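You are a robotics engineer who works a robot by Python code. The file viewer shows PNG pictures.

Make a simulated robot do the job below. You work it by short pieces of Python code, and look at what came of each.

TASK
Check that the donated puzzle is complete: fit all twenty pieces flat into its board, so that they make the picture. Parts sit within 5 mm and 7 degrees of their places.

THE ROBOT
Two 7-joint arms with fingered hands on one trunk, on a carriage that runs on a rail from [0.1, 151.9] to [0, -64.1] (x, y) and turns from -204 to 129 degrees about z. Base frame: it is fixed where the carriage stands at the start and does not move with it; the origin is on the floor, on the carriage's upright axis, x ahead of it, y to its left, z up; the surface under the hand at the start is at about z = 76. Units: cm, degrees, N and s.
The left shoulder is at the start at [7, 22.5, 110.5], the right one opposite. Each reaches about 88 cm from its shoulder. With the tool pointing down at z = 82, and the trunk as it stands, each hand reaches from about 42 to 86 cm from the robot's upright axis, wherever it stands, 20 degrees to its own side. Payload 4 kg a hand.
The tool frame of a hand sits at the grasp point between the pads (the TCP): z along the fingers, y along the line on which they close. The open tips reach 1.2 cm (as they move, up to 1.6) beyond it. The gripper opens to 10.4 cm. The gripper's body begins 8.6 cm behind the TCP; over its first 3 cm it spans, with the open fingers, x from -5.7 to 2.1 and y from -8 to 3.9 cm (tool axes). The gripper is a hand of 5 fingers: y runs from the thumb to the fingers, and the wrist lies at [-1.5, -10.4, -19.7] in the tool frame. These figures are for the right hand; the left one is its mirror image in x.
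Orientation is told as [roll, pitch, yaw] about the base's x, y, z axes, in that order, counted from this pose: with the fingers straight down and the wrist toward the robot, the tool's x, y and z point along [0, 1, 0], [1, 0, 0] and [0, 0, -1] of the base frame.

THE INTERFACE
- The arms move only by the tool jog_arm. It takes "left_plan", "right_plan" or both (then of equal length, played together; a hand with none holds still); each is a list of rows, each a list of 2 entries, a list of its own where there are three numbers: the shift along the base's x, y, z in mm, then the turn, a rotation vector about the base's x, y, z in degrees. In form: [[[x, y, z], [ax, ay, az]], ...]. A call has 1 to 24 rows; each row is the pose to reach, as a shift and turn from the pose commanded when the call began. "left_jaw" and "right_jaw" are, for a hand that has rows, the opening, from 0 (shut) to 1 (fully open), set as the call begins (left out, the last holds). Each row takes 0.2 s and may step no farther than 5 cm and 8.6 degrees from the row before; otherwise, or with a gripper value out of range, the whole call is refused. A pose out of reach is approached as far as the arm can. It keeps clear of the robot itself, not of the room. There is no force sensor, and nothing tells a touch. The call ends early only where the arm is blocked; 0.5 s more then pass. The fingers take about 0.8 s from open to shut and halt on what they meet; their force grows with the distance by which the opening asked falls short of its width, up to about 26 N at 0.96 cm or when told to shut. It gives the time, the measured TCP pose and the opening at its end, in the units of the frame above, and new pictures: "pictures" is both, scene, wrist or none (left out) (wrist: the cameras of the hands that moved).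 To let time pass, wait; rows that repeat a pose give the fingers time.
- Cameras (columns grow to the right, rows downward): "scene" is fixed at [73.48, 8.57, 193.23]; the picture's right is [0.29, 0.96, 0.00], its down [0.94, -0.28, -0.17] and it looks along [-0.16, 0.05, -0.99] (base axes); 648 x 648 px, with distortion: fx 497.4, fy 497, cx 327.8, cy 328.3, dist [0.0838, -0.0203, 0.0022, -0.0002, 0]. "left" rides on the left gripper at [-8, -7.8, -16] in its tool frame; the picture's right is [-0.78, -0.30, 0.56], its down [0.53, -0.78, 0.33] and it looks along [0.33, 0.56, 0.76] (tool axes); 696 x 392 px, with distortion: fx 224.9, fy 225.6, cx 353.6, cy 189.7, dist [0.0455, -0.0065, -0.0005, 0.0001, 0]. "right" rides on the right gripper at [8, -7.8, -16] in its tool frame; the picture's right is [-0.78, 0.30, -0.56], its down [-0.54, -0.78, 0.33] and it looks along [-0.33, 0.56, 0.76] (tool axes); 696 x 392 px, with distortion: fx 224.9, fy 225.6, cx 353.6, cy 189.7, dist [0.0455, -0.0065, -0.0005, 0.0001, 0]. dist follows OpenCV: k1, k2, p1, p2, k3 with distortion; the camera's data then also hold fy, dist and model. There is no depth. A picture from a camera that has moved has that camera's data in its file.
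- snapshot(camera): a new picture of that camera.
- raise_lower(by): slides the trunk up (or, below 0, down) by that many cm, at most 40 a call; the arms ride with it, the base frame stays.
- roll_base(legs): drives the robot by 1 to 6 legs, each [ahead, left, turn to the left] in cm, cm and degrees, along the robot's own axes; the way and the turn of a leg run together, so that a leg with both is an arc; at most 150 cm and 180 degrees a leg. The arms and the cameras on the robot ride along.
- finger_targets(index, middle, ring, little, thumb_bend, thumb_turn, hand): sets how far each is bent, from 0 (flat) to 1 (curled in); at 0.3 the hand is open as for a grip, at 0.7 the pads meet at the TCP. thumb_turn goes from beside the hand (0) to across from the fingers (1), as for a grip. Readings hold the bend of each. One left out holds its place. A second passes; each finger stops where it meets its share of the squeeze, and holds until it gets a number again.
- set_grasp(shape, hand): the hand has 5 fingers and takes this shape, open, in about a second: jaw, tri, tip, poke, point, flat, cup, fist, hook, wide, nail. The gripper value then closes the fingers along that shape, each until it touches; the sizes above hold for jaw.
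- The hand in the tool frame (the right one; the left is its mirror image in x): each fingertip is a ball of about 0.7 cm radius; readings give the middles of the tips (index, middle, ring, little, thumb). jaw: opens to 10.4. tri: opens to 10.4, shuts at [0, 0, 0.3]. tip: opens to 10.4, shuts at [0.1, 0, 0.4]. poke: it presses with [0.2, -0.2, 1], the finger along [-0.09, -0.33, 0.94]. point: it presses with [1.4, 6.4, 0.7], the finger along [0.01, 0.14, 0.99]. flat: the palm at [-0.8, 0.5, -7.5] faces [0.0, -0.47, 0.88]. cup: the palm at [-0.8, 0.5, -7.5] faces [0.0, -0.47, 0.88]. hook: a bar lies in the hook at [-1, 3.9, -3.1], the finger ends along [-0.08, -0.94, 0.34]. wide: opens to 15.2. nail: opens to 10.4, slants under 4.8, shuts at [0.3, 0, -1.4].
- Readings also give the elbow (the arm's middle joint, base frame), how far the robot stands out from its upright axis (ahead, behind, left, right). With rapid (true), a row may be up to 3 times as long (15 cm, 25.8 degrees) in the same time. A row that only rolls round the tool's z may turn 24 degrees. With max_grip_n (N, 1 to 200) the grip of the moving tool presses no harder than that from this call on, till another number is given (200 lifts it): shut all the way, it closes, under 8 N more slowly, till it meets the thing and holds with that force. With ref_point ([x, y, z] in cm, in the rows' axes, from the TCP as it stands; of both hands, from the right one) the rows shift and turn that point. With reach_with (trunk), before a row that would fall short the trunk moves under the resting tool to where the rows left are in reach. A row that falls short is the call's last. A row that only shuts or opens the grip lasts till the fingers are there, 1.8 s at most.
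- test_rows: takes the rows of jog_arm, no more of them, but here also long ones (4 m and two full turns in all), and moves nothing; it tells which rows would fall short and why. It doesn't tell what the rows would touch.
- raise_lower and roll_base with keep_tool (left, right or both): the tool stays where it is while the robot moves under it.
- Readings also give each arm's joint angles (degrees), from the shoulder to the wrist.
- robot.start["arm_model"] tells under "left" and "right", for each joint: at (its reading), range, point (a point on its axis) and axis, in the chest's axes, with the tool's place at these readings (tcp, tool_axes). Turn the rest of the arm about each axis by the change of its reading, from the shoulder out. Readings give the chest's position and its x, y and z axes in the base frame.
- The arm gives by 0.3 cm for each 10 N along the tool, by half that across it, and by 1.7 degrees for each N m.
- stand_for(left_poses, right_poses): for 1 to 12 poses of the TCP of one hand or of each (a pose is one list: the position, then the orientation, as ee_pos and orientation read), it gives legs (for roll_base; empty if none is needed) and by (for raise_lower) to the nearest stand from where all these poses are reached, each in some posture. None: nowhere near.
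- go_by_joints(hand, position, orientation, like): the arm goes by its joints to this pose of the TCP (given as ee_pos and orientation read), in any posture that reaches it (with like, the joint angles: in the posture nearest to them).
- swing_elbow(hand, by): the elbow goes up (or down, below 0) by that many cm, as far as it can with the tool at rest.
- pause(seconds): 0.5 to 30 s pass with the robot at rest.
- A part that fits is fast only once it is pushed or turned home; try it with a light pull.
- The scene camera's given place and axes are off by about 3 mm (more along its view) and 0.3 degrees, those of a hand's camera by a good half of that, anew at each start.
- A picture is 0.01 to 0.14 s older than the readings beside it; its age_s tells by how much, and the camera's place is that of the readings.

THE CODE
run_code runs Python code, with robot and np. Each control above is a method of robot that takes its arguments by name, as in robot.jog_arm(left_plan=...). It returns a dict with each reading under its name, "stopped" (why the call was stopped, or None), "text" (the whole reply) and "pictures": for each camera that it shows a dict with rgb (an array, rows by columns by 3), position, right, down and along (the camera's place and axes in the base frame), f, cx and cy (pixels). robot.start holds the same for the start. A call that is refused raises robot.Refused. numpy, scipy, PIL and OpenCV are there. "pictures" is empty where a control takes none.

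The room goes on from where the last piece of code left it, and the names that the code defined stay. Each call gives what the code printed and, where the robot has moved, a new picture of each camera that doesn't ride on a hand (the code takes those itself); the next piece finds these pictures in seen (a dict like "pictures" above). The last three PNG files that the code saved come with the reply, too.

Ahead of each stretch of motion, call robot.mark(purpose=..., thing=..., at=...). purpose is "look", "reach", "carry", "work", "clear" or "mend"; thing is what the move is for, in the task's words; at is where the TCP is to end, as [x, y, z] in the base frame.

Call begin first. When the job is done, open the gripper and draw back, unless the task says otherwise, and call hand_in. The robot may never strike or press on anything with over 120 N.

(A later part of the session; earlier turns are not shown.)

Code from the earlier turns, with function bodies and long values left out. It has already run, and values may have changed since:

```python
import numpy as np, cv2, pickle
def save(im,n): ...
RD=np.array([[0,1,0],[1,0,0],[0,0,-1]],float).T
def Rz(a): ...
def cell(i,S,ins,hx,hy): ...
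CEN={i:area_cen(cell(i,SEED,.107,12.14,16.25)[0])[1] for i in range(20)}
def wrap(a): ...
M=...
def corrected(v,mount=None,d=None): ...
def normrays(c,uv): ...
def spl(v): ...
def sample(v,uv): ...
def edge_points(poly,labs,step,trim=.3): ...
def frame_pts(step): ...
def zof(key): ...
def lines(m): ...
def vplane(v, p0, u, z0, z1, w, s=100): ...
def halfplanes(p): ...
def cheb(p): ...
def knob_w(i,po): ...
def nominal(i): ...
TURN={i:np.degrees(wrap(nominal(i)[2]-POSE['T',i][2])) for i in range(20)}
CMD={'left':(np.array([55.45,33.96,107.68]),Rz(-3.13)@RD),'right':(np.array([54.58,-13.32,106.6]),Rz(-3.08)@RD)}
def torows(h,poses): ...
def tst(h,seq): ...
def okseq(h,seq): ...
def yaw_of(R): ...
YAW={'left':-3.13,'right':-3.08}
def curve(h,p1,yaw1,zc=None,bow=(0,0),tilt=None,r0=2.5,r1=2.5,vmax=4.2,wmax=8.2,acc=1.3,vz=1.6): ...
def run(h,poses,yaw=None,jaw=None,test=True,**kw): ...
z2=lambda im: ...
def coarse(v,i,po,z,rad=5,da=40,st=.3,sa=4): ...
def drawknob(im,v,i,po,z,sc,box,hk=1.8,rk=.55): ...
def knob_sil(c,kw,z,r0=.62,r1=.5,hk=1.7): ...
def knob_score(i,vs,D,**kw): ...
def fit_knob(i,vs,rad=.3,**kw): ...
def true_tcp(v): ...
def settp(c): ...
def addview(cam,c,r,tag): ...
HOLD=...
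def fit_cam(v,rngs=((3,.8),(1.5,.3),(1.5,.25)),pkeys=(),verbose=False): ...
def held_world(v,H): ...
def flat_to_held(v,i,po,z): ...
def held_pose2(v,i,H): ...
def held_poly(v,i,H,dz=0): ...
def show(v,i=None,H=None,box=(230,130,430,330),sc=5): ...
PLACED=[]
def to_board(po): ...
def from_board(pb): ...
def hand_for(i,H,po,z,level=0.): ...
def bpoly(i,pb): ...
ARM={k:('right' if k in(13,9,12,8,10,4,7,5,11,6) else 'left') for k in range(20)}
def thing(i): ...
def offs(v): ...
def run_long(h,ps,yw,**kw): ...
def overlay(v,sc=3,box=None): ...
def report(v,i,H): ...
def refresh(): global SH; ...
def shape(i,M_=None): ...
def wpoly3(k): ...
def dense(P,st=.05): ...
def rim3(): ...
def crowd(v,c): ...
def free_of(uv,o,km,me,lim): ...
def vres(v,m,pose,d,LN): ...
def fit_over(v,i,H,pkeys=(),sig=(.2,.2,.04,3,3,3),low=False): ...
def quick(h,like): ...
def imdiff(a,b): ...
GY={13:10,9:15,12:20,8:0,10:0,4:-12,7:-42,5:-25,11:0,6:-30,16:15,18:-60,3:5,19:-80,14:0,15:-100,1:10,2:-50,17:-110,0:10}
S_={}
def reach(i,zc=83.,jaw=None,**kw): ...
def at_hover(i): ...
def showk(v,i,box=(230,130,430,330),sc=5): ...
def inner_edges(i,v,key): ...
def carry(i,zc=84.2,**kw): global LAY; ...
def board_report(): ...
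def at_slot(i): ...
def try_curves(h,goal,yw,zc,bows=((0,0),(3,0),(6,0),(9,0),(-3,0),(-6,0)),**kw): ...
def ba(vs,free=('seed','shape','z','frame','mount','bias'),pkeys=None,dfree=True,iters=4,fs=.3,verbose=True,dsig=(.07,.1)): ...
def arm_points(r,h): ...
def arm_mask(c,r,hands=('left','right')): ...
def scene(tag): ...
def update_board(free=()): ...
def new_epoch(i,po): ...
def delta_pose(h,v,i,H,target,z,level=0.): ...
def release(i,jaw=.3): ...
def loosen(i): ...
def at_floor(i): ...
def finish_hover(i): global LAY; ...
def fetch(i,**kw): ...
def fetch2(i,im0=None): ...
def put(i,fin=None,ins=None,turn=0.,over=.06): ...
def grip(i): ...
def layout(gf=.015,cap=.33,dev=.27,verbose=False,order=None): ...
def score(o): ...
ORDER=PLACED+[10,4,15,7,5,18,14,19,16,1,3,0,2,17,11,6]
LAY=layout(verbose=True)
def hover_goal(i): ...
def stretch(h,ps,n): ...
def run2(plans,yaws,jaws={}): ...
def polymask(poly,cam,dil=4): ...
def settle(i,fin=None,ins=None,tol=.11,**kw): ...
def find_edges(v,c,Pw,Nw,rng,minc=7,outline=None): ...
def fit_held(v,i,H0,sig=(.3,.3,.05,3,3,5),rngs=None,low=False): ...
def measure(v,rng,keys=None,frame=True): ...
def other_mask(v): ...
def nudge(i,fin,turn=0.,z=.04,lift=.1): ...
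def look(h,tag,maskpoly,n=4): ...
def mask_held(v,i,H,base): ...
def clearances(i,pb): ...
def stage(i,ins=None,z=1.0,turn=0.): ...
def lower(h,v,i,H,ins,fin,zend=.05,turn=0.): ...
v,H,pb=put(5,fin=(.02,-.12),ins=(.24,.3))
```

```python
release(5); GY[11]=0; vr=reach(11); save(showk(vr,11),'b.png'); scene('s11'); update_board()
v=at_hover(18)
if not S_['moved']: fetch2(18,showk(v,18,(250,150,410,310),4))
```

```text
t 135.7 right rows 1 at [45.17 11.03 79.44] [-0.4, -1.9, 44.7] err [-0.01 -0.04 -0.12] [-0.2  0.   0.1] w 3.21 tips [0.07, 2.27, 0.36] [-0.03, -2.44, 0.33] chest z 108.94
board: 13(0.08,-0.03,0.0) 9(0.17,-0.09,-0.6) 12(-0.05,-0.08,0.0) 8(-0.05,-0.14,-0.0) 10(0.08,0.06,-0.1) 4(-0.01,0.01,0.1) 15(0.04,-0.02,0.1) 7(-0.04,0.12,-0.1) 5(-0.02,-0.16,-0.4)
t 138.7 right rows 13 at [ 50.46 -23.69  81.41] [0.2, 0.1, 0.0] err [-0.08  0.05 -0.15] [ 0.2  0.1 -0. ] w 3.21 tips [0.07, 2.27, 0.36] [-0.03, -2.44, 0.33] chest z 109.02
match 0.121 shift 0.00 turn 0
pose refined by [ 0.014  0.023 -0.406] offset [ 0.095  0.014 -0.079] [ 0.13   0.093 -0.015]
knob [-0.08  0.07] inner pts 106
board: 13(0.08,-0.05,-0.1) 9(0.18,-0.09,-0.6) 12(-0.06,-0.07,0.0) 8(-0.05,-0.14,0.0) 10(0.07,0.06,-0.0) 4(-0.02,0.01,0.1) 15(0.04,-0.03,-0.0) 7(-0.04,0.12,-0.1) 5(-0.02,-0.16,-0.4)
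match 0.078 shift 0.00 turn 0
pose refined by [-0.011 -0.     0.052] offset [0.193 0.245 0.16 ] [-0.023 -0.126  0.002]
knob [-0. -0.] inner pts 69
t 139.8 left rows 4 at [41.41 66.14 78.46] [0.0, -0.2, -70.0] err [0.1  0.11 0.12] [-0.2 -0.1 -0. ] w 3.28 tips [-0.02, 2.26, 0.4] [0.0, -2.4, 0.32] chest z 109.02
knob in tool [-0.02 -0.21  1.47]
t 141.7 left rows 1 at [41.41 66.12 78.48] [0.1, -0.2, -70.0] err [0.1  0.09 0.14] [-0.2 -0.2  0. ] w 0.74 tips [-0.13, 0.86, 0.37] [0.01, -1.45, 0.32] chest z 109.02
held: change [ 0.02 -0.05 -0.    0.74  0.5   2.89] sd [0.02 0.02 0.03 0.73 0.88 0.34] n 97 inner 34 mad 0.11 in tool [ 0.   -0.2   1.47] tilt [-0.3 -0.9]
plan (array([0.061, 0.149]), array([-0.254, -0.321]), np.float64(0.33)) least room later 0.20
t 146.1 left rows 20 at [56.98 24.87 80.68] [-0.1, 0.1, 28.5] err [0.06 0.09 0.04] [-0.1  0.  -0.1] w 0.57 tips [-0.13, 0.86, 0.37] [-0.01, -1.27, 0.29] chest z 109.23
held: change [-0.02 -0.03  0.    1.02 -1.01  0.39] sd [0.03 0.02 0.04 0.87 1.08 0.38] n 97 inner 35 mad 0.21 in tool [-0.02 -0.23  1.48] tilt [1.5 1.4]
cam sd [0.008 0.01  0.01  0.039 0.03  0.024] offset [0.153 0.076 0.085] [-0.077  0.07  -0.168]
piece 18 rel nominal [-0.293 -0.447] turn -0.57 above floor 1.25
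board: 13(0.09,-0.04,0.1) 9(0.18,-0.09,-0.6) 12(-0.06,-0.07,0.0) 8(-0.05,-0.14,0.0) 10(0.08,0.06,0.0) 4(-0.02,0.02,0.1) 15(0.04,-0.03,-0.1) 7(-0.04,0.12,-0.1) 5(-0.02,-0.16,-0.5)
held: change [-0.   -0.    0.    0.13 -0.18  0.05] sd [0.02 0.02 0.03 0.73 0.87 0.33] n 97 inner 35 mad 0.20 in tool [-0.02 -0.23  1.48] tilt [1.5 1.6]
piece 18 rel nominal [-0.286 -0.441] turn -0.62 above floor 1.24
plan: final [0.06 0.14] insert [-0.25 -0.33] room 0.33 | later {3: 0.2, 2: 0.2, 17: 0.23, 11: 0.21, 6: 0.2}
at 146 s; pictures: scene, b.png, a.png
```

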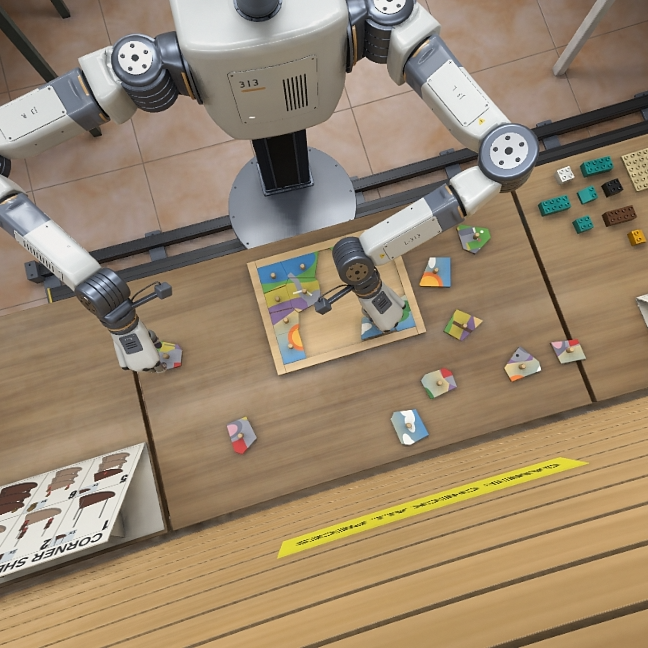

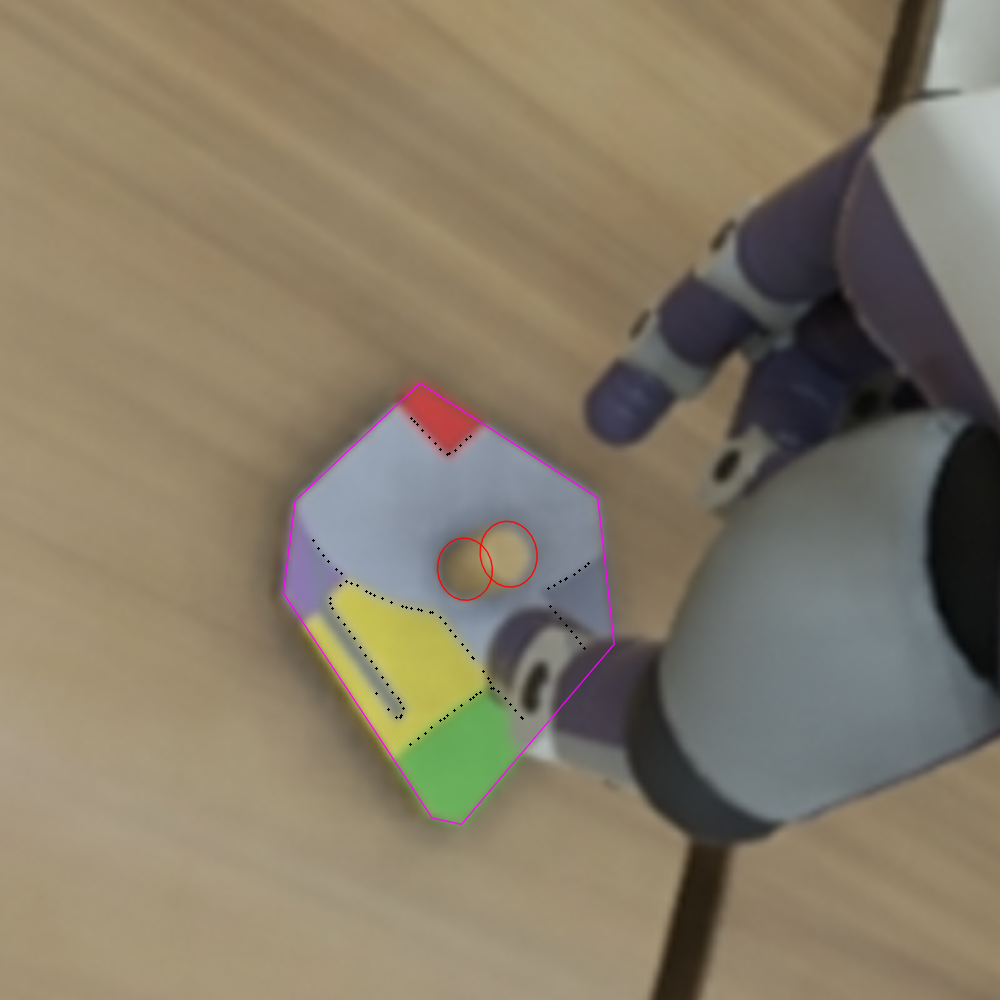

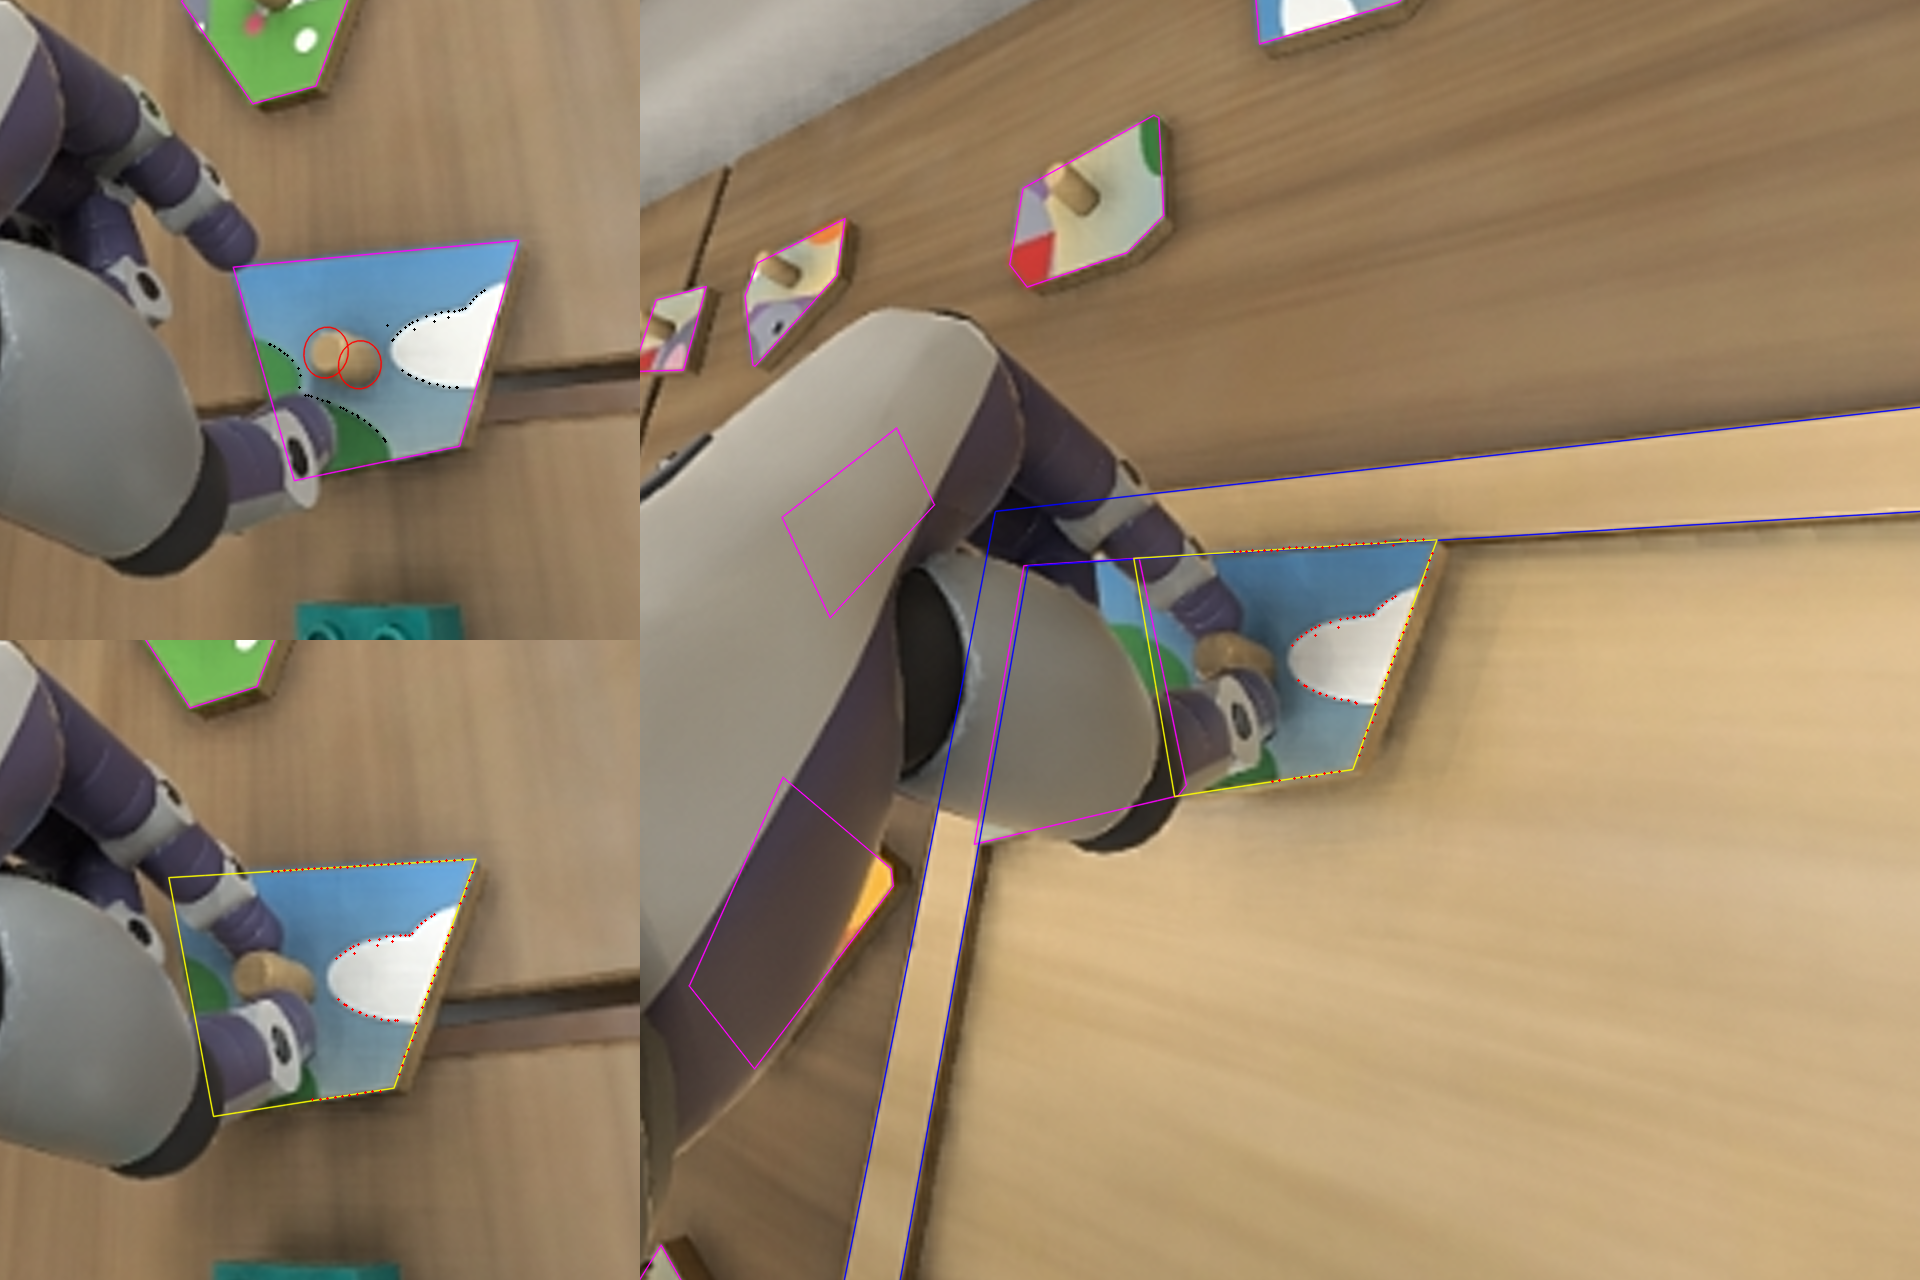

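```python
settle(18,(.07,.17),over=.08); fetch(14)
```

```text
t 147.8 left rows 7 at [57.29 25.4  79.49] [0.3, -1.7, 29.3] err [-0.01 -0.02  0.03] [-0.1 -0.3  0.1] w 0.57 tips [-0.13, 0.86, 0.37] [-0.01, -1.43, 0.23] chest z 109.61
held: change [-0.02 -0.    0.    0.14  0.18  0.3 ] sd [0.03 0.02 0.04 0.95 1.09 0.53] n 68 inner 35 mad 0.09 in tool [-0.04 -0.23  1.48] tilt [0.4 0.3]
piece 18 rel nominal [0.083 0.108] turn -0.18 above floor 0.04
  if it kept its pose in the hand: piece 18 rel nominal [0.076 0.125] turn 0.12 above floor 0.04
  offset [ 0.115 -0.03   0.067] [ 0.048 -0.194 -0.059] cam sd [0.014 0.023 0.023]
board: 13(0.09,-0.04,0.1) 9(0.18,-0.09,-0.6) 12(-0.06,-0.07,0.0) 8(-0.05,-0.14,0.0) 10(0.08,0.06,0.0) 4(-0.02,0.02,0.1) 15(0.04,-0.03,-0.1) 7(-0.04,0.12,-0.1) 5(-0.02,-0.16,-0.5)
t 149.3 left rows 1 at [57.25 25.39 79.52] [0.3, -1.6, 29.3] err [-0.05 -0.03  0.06] [-0.1 -0.2  0.1] w 3.01 tips [0.0, 2.28, 0.36] [0.06, -2.41, 0.19] chest z 109.61
board: 13(0.09,-0.04,0.1) 9(0.18,-0.09,-0.6) 12(-0.06,-0.07,0.0) 8(-0.05,-0.14,0.0) 10(0.08,0.06,0.0) 4(-0.02,0.02,0.1) 15(0.04,-0.03,-0.1) 7(-0.04,0.12,-0.1) 5(-0.02,-0.16,-0.5) 18(0.07,0.12,-0.1)
t 152.0 left rows 11 at [63.21 44.53 81.46] [0.2, -0.2, -20.0] err [-0.04  0.14 -0.08] [ 0.1 -0.3  0. ] w 2.98 tips [0.0, 2.28, 0.36] [0.06, -2.41, 0.19] chest z 108.95
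match 0.125 shift 0.00 turn 0
pose refined by [ 0.024 -0.01   0.287] offset [0.059 0.109 0.049] [ 0.07  -0.119  0.045]
knob [0.05 0.07] inner pts 86
board: 13(0.09,-0.04,-0.0) 9(0.19,-0.09,-0.5) 12(-0.06,-0.08,0.1) 8(-0.05,-0.14,0.0) 10(0.04,0.05,0.1) 4(-0.05,0.03,0.0) 15(0.04,-0.03,-0.1) 7(-0.05,0.12,-0.1) 5(-0.04,-0.15,-0.5) 18(0.06,0.12,-0.1)
t 153.2 left rows 4 at [63.37 44.8  78.53] [0.2, -0.2, -20.0] err [-0.01  0.27  0.09] [ 0.1 -0.3  0. ] w 2.98 tips [0.0, 2.28, 0.36] [0.06, -2.41, 0.19] chest z 108.95
knob in tool [-0.19 -0.06  1.61]
t 154.9 left rows 1 at [63.37 44.79 78.54] [0.2, -0.2, -20.0] err [-0.01  0.26  0.1 ] [ 0.1 -0.3  0. ] w 0.49 tips [-0.11, 0.8, 0.51] [-0.04, -1.27, 0.33] chest z 108.95
held: change [-0.02 -0.05 -0.01  0.39  0.2   1.5 ] sd [0.01 0.01 0.03 0.47 0.59 0.21] n 130 inner 51 mad 0.12 in tool [-0.21 -0.2   1.59] tilt [ 0.3 -0.3]
plan (array([-0.033,  0.022]), array([ 0.14 , -0.293]), np.float64(0.33)) least room later 0.19
t 158.2 left rows 14 at [45.68 30.1  80.89] [0.0, -0.1, -68.3] err [0.02 0.05 0.09] [-0.1 -0.  -0.1] w 0.52 tips [-0.04, 0.84, 0.45] [0.03, -1.37, 0.3] chest z 109.03
held: change [-0.03 -0.02 -0.04 -0.61 -0.93  0.5 ] sd [0.01 0.01 0.03 0.49 0.65 0.21] n 128 inner 51 mad 0.11 in tool [-0.24 -0.23  1.56] tilt [0.7 0.6]
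cam sd [0.005 0.005 0.009 0.028 0.042 0.016] offset [0.143 0.091 0.192] [-0.114 -0.127 -0.166]
piece 14 rel nominal [ 0.143 -0.326] turn -0.68 above floor 1.43
board: 13(0.09,-0.04,-0.0) 9(0.19,-0.08,-0.5) 12(-0.06,-0.07,0.2) 8(-0.06,-0.14,-0.0) 10(0.04,0.05,0.1) 4(-0.06,0.03,0.0) 15(0.04,-0.03,-0.1) 7(-0.06,0.12,-0.0) 5(-0.03,-0.14,-0.4) 18(0.05,0.12,-0.1)
held: change [-0.01 -0.   -0.01  0.06 -0.03 -0.  ] sd [0.01 0.01 0.03 0.47 0.63 0.2 ] n 127 inner 50 mad 0.10 in tool [-0.25 -0.23  1.54] tilt [0.7 0.6]
piece 14 rel nominal [ 0.134 -0.324] turn -0.66 above floor 1.45
plan: final [-0.03  0.02] insert [ 0.13 -0.29] room 0.33 | later {3: 0.19, 2: 0.19, 17: 0.22, 11: 0.21, 6: 0.19}
at 158 s; pictures: scene, b.png, a.png
```

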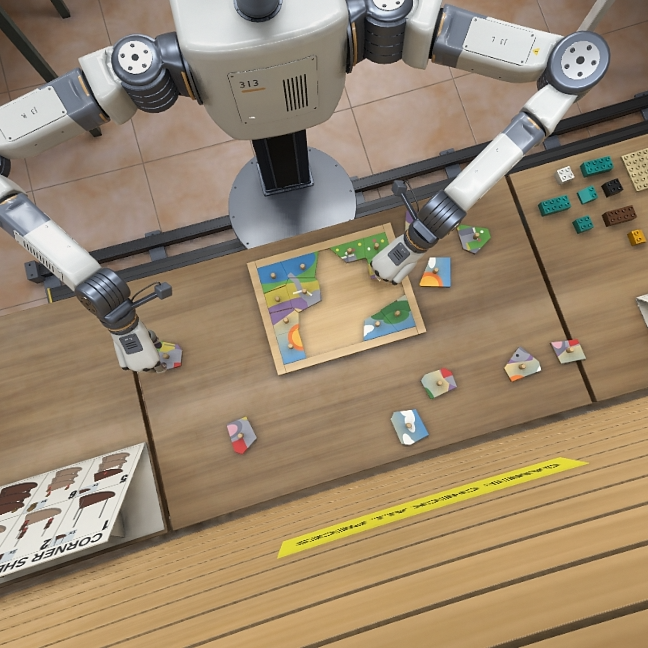

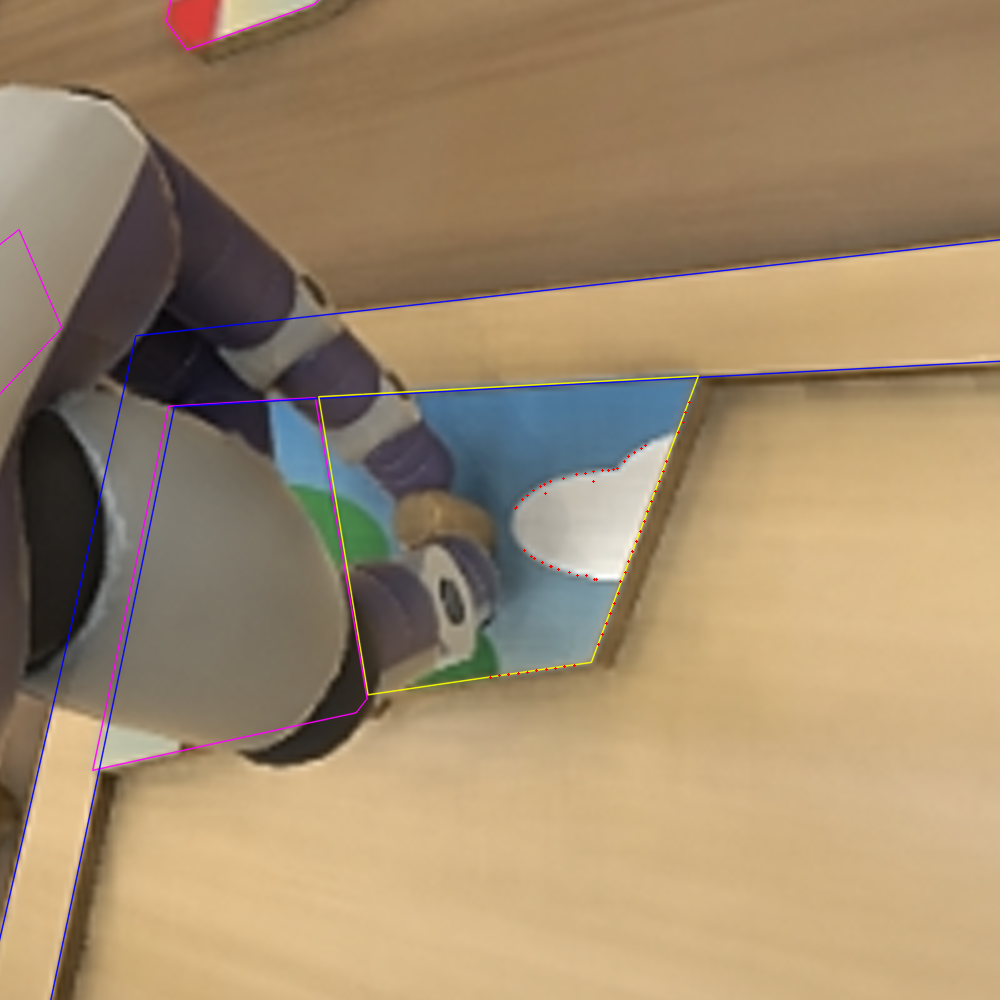

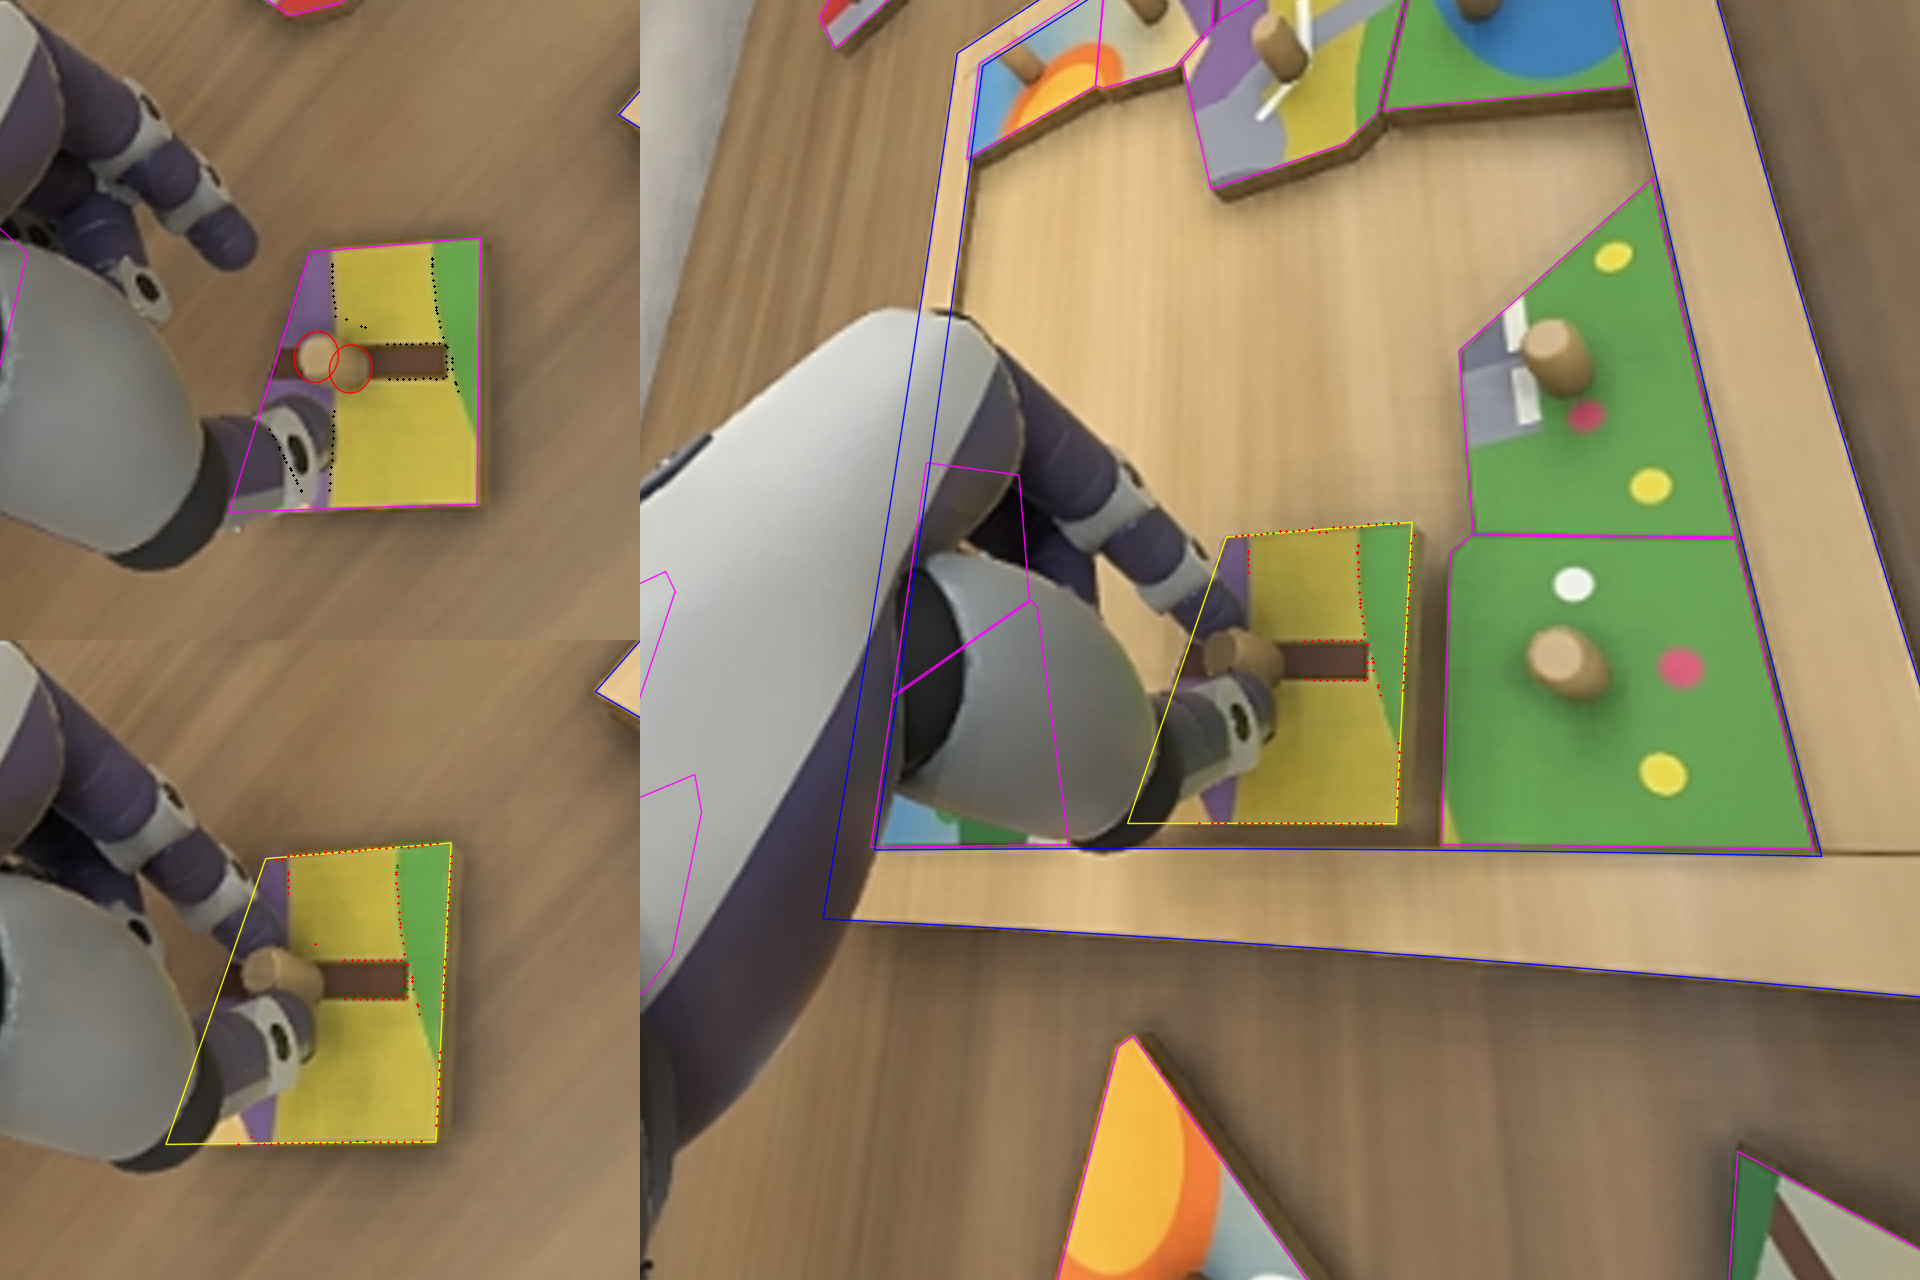

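```python
settle(14,(-.05,.04),over=.07); fetch(19)
```

```text
t 159.9 left rows 7 at [45.56 30.39 79.4 ] [0.3, 0.3, -67.8] err [ 0.12 -0.08 -0.  ] [-0.   0.3 -0.3] w 0.51 tips [-0.04, 0.84, 0.45] [0.03, -1.37, 0.3] chest z 108.87
held: change [-0.02  0.01 -0.01 -0.11 -0.5   0.19] sd [0.02 0.02 0.04 0.61 0.73 0.32] n 76 inner 51 mad 0.17 in tool [-0.27 -0.22  1.53] tilt [1.  0.4]
piece 14 rel nominal [-0.118  0.057] turn -0.33 above floor -0.01
  if it kept its pose in the hand: piece 14 rel nominal [-0.104  0.074] turn -0.14 above floor -0.03
  offset [0.128 0.06  0.114] [-0.019  0.195 -0.303] cam sd [0.006 0.006 0.011]
board: 13(0.10,-0.04,-0.1) 9(0.19,-0.07,-0.4) 12(-0.05,-0.07,0.2) 8(-0.06,-0.13,0.0) 10(0.04,0.05,0.1) 4(-0.05,0.02,0.1) 15(0.04,-0.03,-0.1) 7(-0.05,0.12,-0.0) 5(-0.02,-0.14,-0.5) 18(0.05,0.12,-0.1)
t 161.4 left rows 1 at [45.58 30.43 79.4 ] [0.3, 0.3, -67.8] err [ 0.14 -0.04 -0.  ] [-0.   0.3 -0.3] w 3.12 tips [0.0, 2.23, 0.44] [-0.01, -2.41, 0.27] chest z 108.87
board: 13(0.10,-0.04,-0.1) 9(0.18,-0.06,-0.4) 12(-0.05,-0.07,0.2) 8(-0.06,-0.12,0.1) 10(0.04,0.05,0.1) 4(-0.05,0.02,0.0) 15(0.04,-0.03,-0.1) 7(-0.05,0.12,-0.0) 5(-0.02,-0.13,-0.5) 18(0.05,0.12,-0.1) 14(-0.11,0.04,-0.3)
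t 163.7 left rows 9 at [36.72 42.55 81.62] [0.1, -0.1, -74.8] err [0.19 0.15 0.05] [-0.1 -0.1  0.2] w 3.12 tips [0.0, 2.23, 0.44] [-0.01, -2.41, 0.27] chest z 108.87
match 0.093 shift 0.00 turn 0
pose refined by [ 0.005  0.009 -0.174] offset [0.167 0.247 0.093] [-0.059 -0.273  0.212]
knob [-0.05 -0.05] inner pts 105
board: 13(0.10,-0.04,-0.1) 9(0.18,-0.07,-0.4) 12(-0.05,-0.07,0.2) 8(-0.06,-0.12,0.1) 10(0.05,0.04,0.1) 4(-0.05,0.02,0.1) 15(0.04,-0.03,-0.1) 7(-0.05,0.12,-0.0) 5(-0.03,-0.13,-0.5) 18(0.06,0.13,-0.1) 14(-0.11,0.06,-0.2)
t 164.8 left rows 4 at [36.38 42.42 78.4 ] [0.1, -0.1, -74.8] err [-0.03  0.14 -0.01] [-0.1 -0.1  0.2] w 3.12 tips [0.0, 2.23, 0.44] [-0.01, -2.41, 0.27] chest z 108.87
knob in tool [-0.03 -0.13  1.42]
t 166.5 left rows 1 at [36.37 42.44 78.42] [0.1, -0.1, -74.7] err [-0.04  0.16  0.01] [-0.1 -0.1  0.3] w 0.71 tips [-0.14, 0.97, 0.4] [0.05, -1.27, 0.22] chest z 108.87
held: change [ 0.04  0.03 -0.02  0.14  0.45  1.06] sd [0.01 0.01 0.02 0.47 0.69 0.24] n 108 inner 34 mad 0.15 in tool [ 0.01 -0.12  1.41] tilt [-0.4 -0.3]
plan (array([0.053, 0.022]), array([-0.062, -0.459]), np.float64(0.33)) least room later 0.19
t 169.6 left rows 13 at [50.16 29.24 80.65] [0.0, -0.2, -42.1] err [0.1  0.03 0.04] [-0.1 -0.1 -0.3] w 0.53 tips [-0.14, 0.97, 0.4] [-0.12, -1.29, 0.32] chest z 109.33
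held: change [-0.01 -0.02  0.01 -0.44 -0.03 -0.82] sd [0.02 0.02 0.03 0.55 0.8  0.29] n 110 inner 36 mad 0.22 in tool [ 0.   -0.14  1.42] tilt [-0.5  0. ]
cam sd [0.004 0.004 0.007 0.026 0.029 0.013] offset [0.062 0.11  0.022] [-0.108 -0.195 -0.248]
piece 19 rel nominal [-0.152 -0.541] turn 0.57 above floor 1.22
board: 13(0.10,-0.04,-0.1) 9(0.18,-0.05,-0.4) 12(-0.05,-0.06,0.2) 8(-0.06,-0.13,0.1) 10(0.05,0.04,0.1) 4(-0.06,0.03,0.1) 15(0.04,-0.04,-0.1) 7(-0.05,0.12,-0.0) 5(-0.02,-0.13,-0.5) 18(0.06,0.12,-0.1) 14(-0.12,0.07,-0.1)
held: change [ 0.    0.    0.01 -0.02  0.06 -0.02] sd [0.01 0.01 0.03 0.51 0.71 0.27] n 110 inner 36 mad 0.23 in tool [ 0.   -0.14  1.42] tilt [-0.6 -0. ]
piece 19 rel nominal [-0.149 -0.537] turn 0.60 above floor 1.21
plan: final [0.03 0.02] insert [-0.07 -0.44] room 0.33 | later {3: 0.18, 2: 0.18, 17: 0.22, 11: 0.21, 6: 0.18}
at 170 s; pictures: scene, b.png, a.png
```

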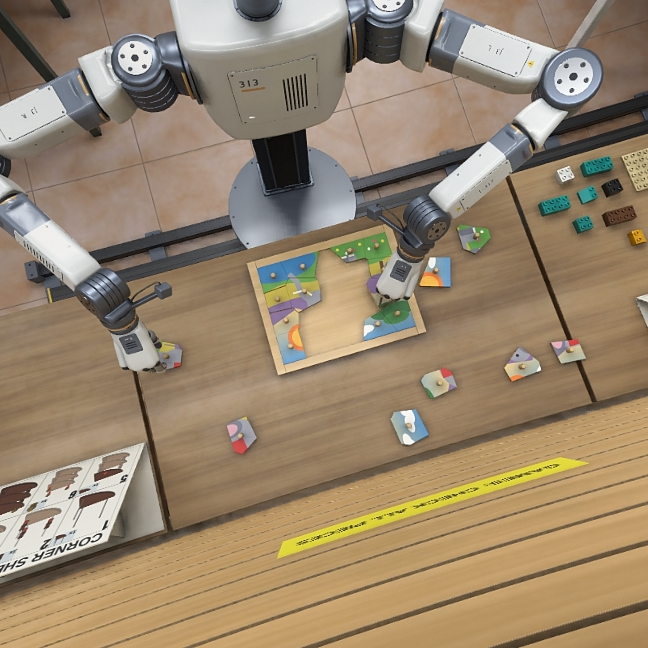

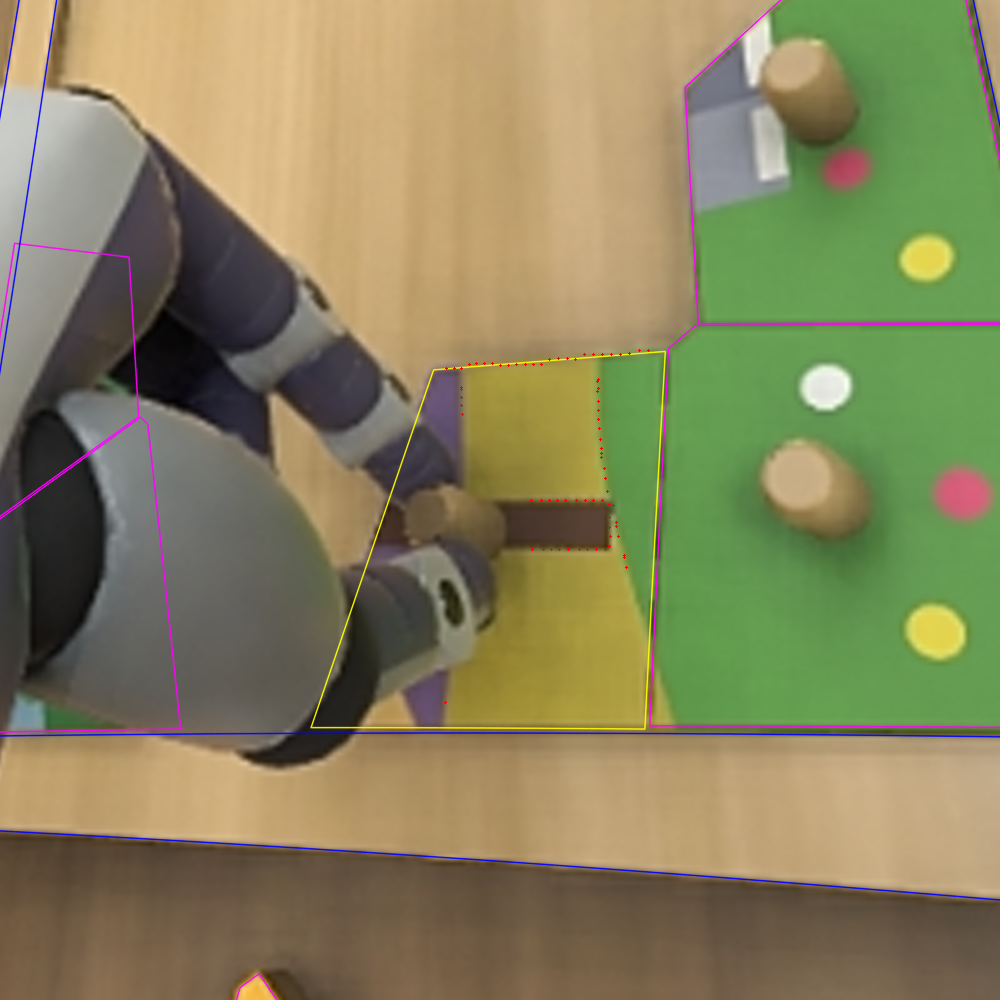

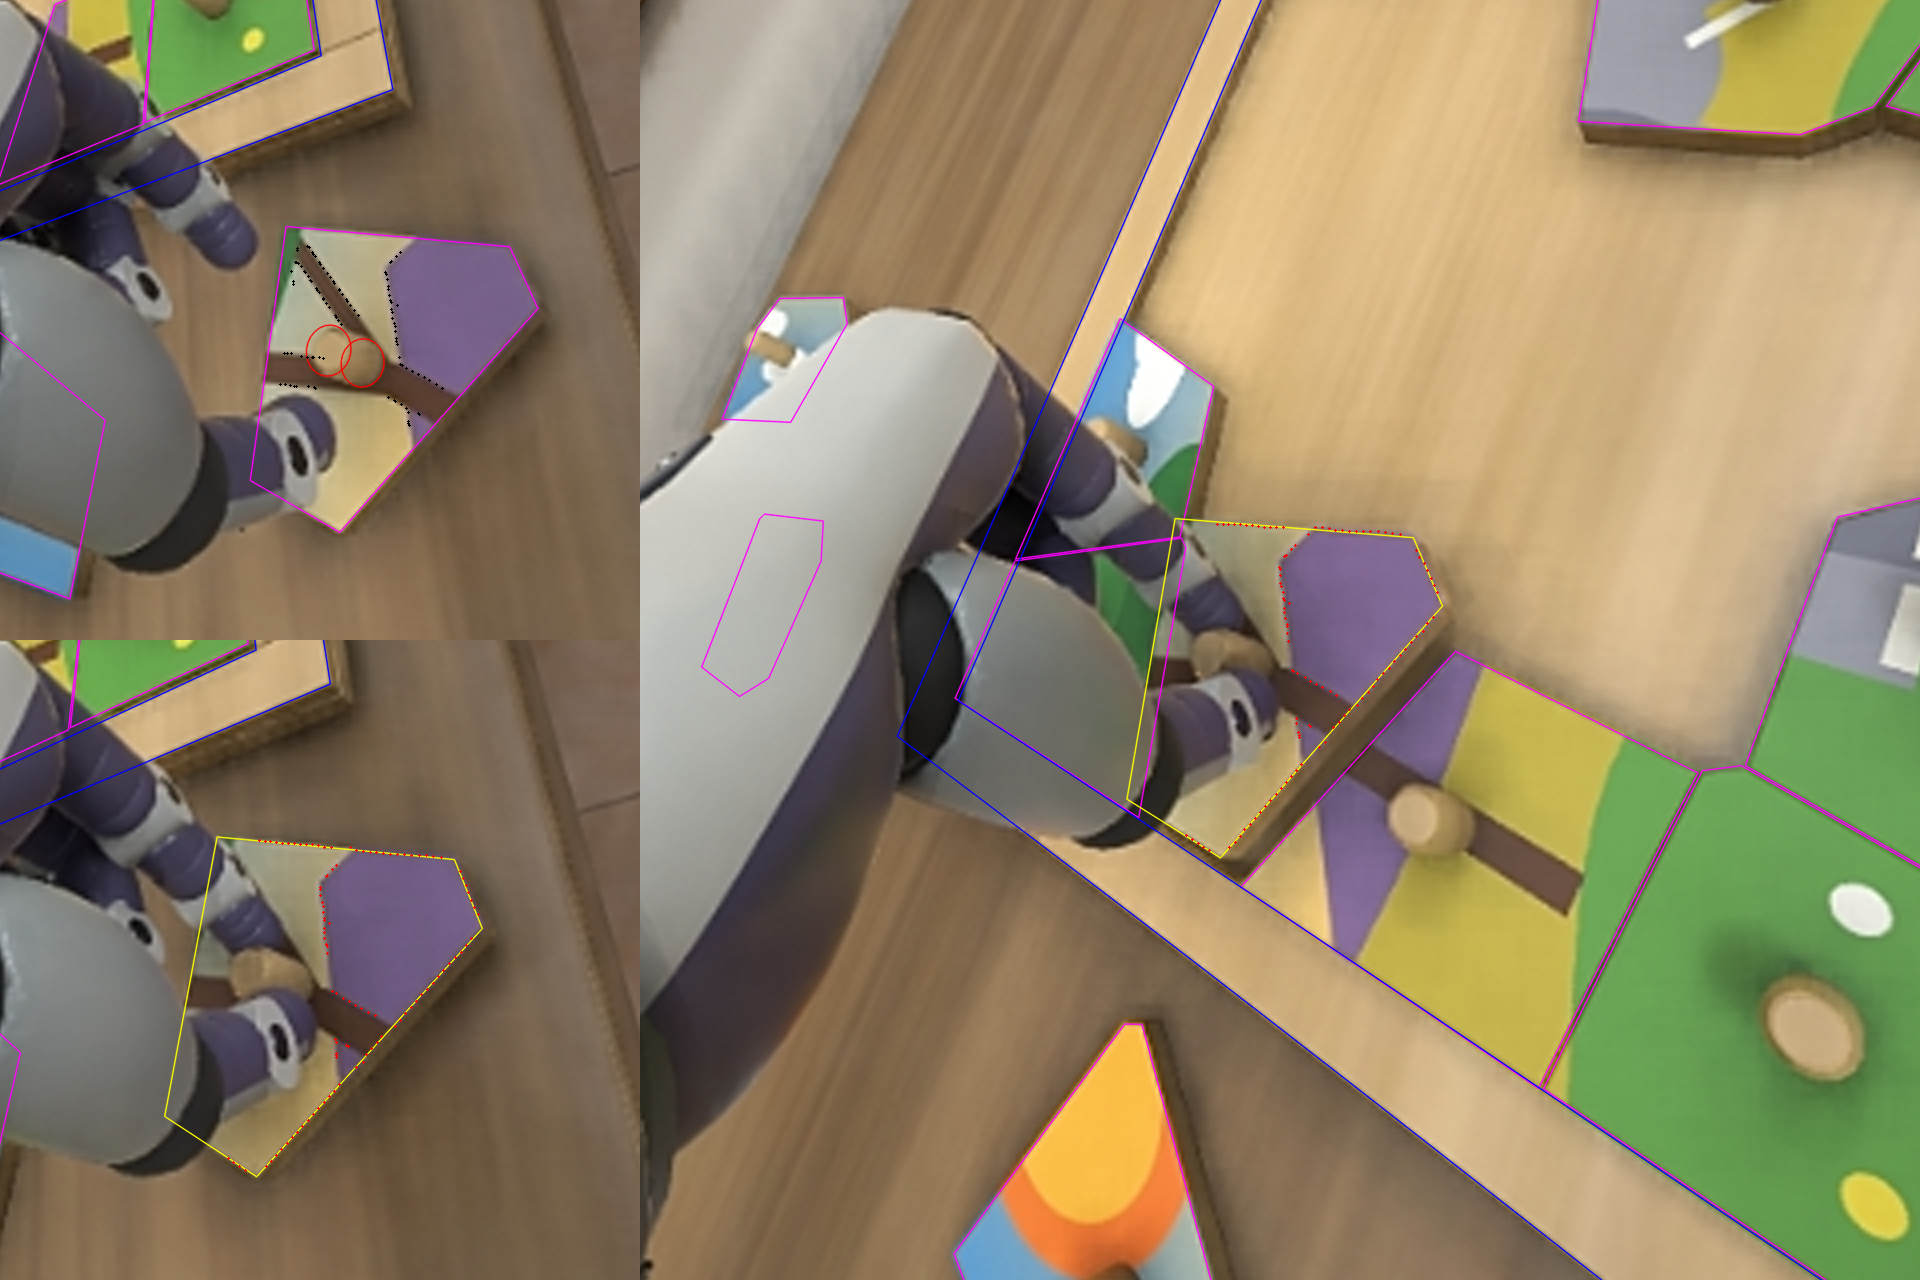

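```python
for i in [k for k in ORDER if k not in PLACED]:
    R=(Rz(GY[i]+TURN[i])@RD)[:2,:2]; k0=knob_w(i,nominal(i)); 
    print(i,round(GY[i]+TURN[i]),[(k,(R.T@(knob_w(k,nominal(k))-k0)).round(1).tolist()) for k in ORDER[:ORDER.index(i)] if np.linalg.norm(knob_w(k,nominal(k))-k0)<6.2])
print(clearances(19,report(S_['v'],19,S_['H'])),clearances(19,np.r_[CEN[19]+[.03,.05],0]))
settle(19,(.03,.05),ins=(-.08,-.5),over=.07); fetch(16)
```

```text
19 -43 [(10, [4.4, 4.0]), (14, [-2.9, -3.9])]
16 -72 []
1 -15 [(16, [0.5, 4.7])]
3 -100 []
0 12 [(3, [-0.8, 5.7])]
2 42 [(18, [-3.0, 5.0]), (19, [5.2, 3.0]), (0, [-4.2, -4.2])]
17 -13 [(8, [-6.1, 0.8]), (7, [5.0, -2.4])]
11 -69 [(7, [-5.4, -1.9])]
6 49 [(0, [-4.0, 2.9]), (11, [5.1, 3.1])]
piece 19 rel nominal [-0.149 -0.537] turn 0.60 above floor 1.21
{'left': 0.56, 10: 0.44, 18: 0.69, 14: 0.28} {'left': -0.01, 10: 0.13, 18: 0.42, 14: 0.25}
t 171.3 left rows 7 at [50.43 29.99 79.61] [-0.2, 0.2, -42.5] err [0.16 0.13 0.16] [-0.  -0.1 -0.1] w 0.5 tips [-0.14, 0.97, 0.4] [-0.12, -1.29, 0.32] chest z 109.34
held: change [-0.04  0.03 -0.02  0.06 -0.5   0.03] sd [0.02 0.02 0.03 0.52 0.75 0.29] n 106 inner 37 mad 0.14 in tool [-0.03 -0.11  1.41] tilt [0.3 0.2]
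piece 19 rel nominal [0.131 0.081] turn 0.09 above floor 0.17
  if it kept its pose in the hand: piece 19 rel nominal [0.136 0.128] turn 0.11 above floor 0.16
  offset [0.156 0.12  0.129] [-0.002 -0.119 -0.127] cam sd [0.006 0.008 0.008]
board: 13(0.10,-0.03,-0.0) 9(0.18,-0.04,-0.5) 12(-0.05,-0.06,0.2) 8(-0.06,-0.13,-0.0) 10(0.05,0.04,0.1) 4(-0.06,0.03,0.1) 15(0.04,-0.04,-0.1) 7(-0.06,0.12,0.0) 5(-0.01,-0.13,-0.4) 18(0.08,0.14,-0.1) 14(-0.12,0.08,0.1)
t 172.8 left rows 1 at [50.35 29.97 79.48] [-0.2, 0.3, -42.5] err [0.08 0.11 0.03] [ 0.1 -0.  -0.1] w 3.14 tips [-0.03, 2.35, 0.36] [0.05, -2.37, 0.27] chest z 109.33
board: 13(0.10,-0.02,-0.0) 9(0.18,-0.03,-0.6) 12(-0.05,-0.06,0.2) 8(-0.06,-0.13,-0.0) 10(0.05,0.04,0.1) 4(-0.06,0.03,0.1) 15(0.04,-0.04,-0.1) 7(-0.06,0.12,0.0) 5(-0.01,-0.13,-0.4) 18(0.08,0.14,-0.2) 14(-0.12,0.08,0.1) 19(0.09,0.07,-0.0)
t 175.1 left rows 10 at [48.79 42.37 81.54] [0.2, 0.0, 0.0] err [ 0.11  0.02 -0.04] [0.2 0.  0. ] w 3.14 tips [-0.03, 2.35, 0.36] [0.05, -2.37, 0.27] chest z 108.88
match 0.122 shift 0.00 turn 0
pose refined by [ 0.015 -0.001  0.023] offset [0.129 0.181 0.015] [ 0.211  0.043 -0.022]
knob [0.07 0.02] inner pts 88
board: 13(0.09,-0.03,-0.0) 9(0.18,-0.04,-0.6) 12(-0.05,-0.06,0.2) 8(-0.06,-0.13,-0.0) 10(0.05,0.04,0.2) 4(-0.06,0.02,0.0) 15(0.04,-0.04,-0.1) 7(-0.06,0.12,0.0) 5(-0.02,-0.13,-0.4) 18(0.07,0.13,-0.2) 14(-0.12,0.08,0.0) 19(0.09,0.06,-0.2)
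t 176.2 left rows 4 at [48.76 42.64 78.43] [0.3, 0.0, -0.1] err [ 0.06  0.2  -0.05] [ 0.3 -0.  -0.1] w 3.14 tips [-0.03, 2.35, 0.36] [0.05, -2.37, 0.27] chest z 108.8
knob in tool [-0.08 -0.1   1.48]
t 177.9 left rows 1 at [48.74 42.64 78.44] [0.2, 0.0, 0.0] err [ 0.04  0.2  -0.04] [0.2 0.  0. ] w 0.64 tips [-0.07, 1.0, 0.45] [-0.03, -1.2, 0.29] chest z 108.8
held: change [ 0.    0.1  -0.02  0.48 -0.24  0.3 ] sd [0.02 0.01 0.03 0.53 0.97 0.31] n 109 inner 36 mad 0.10 in tool [-0.08 -0.05  1.46] tilt [0.5 0.3]
plan (array([ 0.061, -0.012]), array([-0.254,  0.647]), np.float64(0.33)) least room later 0.18
t 181.8 left rows 17 at [56.22 11.52 80.6 ] [0.1, -0.1, -71.8] err [ 0.18  0.14 -0.11] [-0.1 -0.1 -0.1] w 0.61 tips [-0.07, 1.0, 0.45] [-0.03, -1.2, 0.29] chest z 109.78
held: change [-0.02 -0.02  0.01  1.74  0.17 -1.84] sd [0.02 0.01 0.03 0.55 1.17 0.34] n 109 inner 36 mad 0.09 in tool [-0.1  -0.07  1.47] tilt [ 0.8 -1.9]
cam sd [0.004 0.006 0.007 0.028 0.029 0.02 ] offset [ 0.182  0.127 -0.043] [-0.013 -0.202 -0.113]
piece 16 rel nominal [-0.211  0.63 ] turn 1.74 above floor 1.19
board: 13(0.10,-0.04,0.0) 9(0.19,-0.06,-0.6) 12(-0.05,-0.03,0.2) 8(-0.07,-0.12,0.0) 10(0.05,0.04,0.2) 4(-0.06,0.02,0.0) 15(0.04,-0.05,0.0) 7(-0.06,0.12,0.0) 5(-0.02,-0.14,-0.4) 18(0.07,0.14,-0.3) 14(-0.12,0.07,-0.0) 19(0.08,0.06,-0.2)
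held: change [ 0.    0.    0.    0.03 -0.02 -0.01] sd [0.02 0.01 0.03 0.48 0.94 0.28] n 109 inner 36 mad 0.09 in tool [-0.1  -0.07  1.48] tilt [ 0.8 -1.9]
piece 16 rel nominal [-0.212  0.628] turn 1.75 above floor 1.19
plan: final [ 0.06 -0.01] insert [-0.25  0.64] room 0.33 | later {3: 0.18, 2: 0.19, 17: 0.22, 11: 0.22, 6: 0.18}
at 182 s; pictures: scene, b.png, a.png
```

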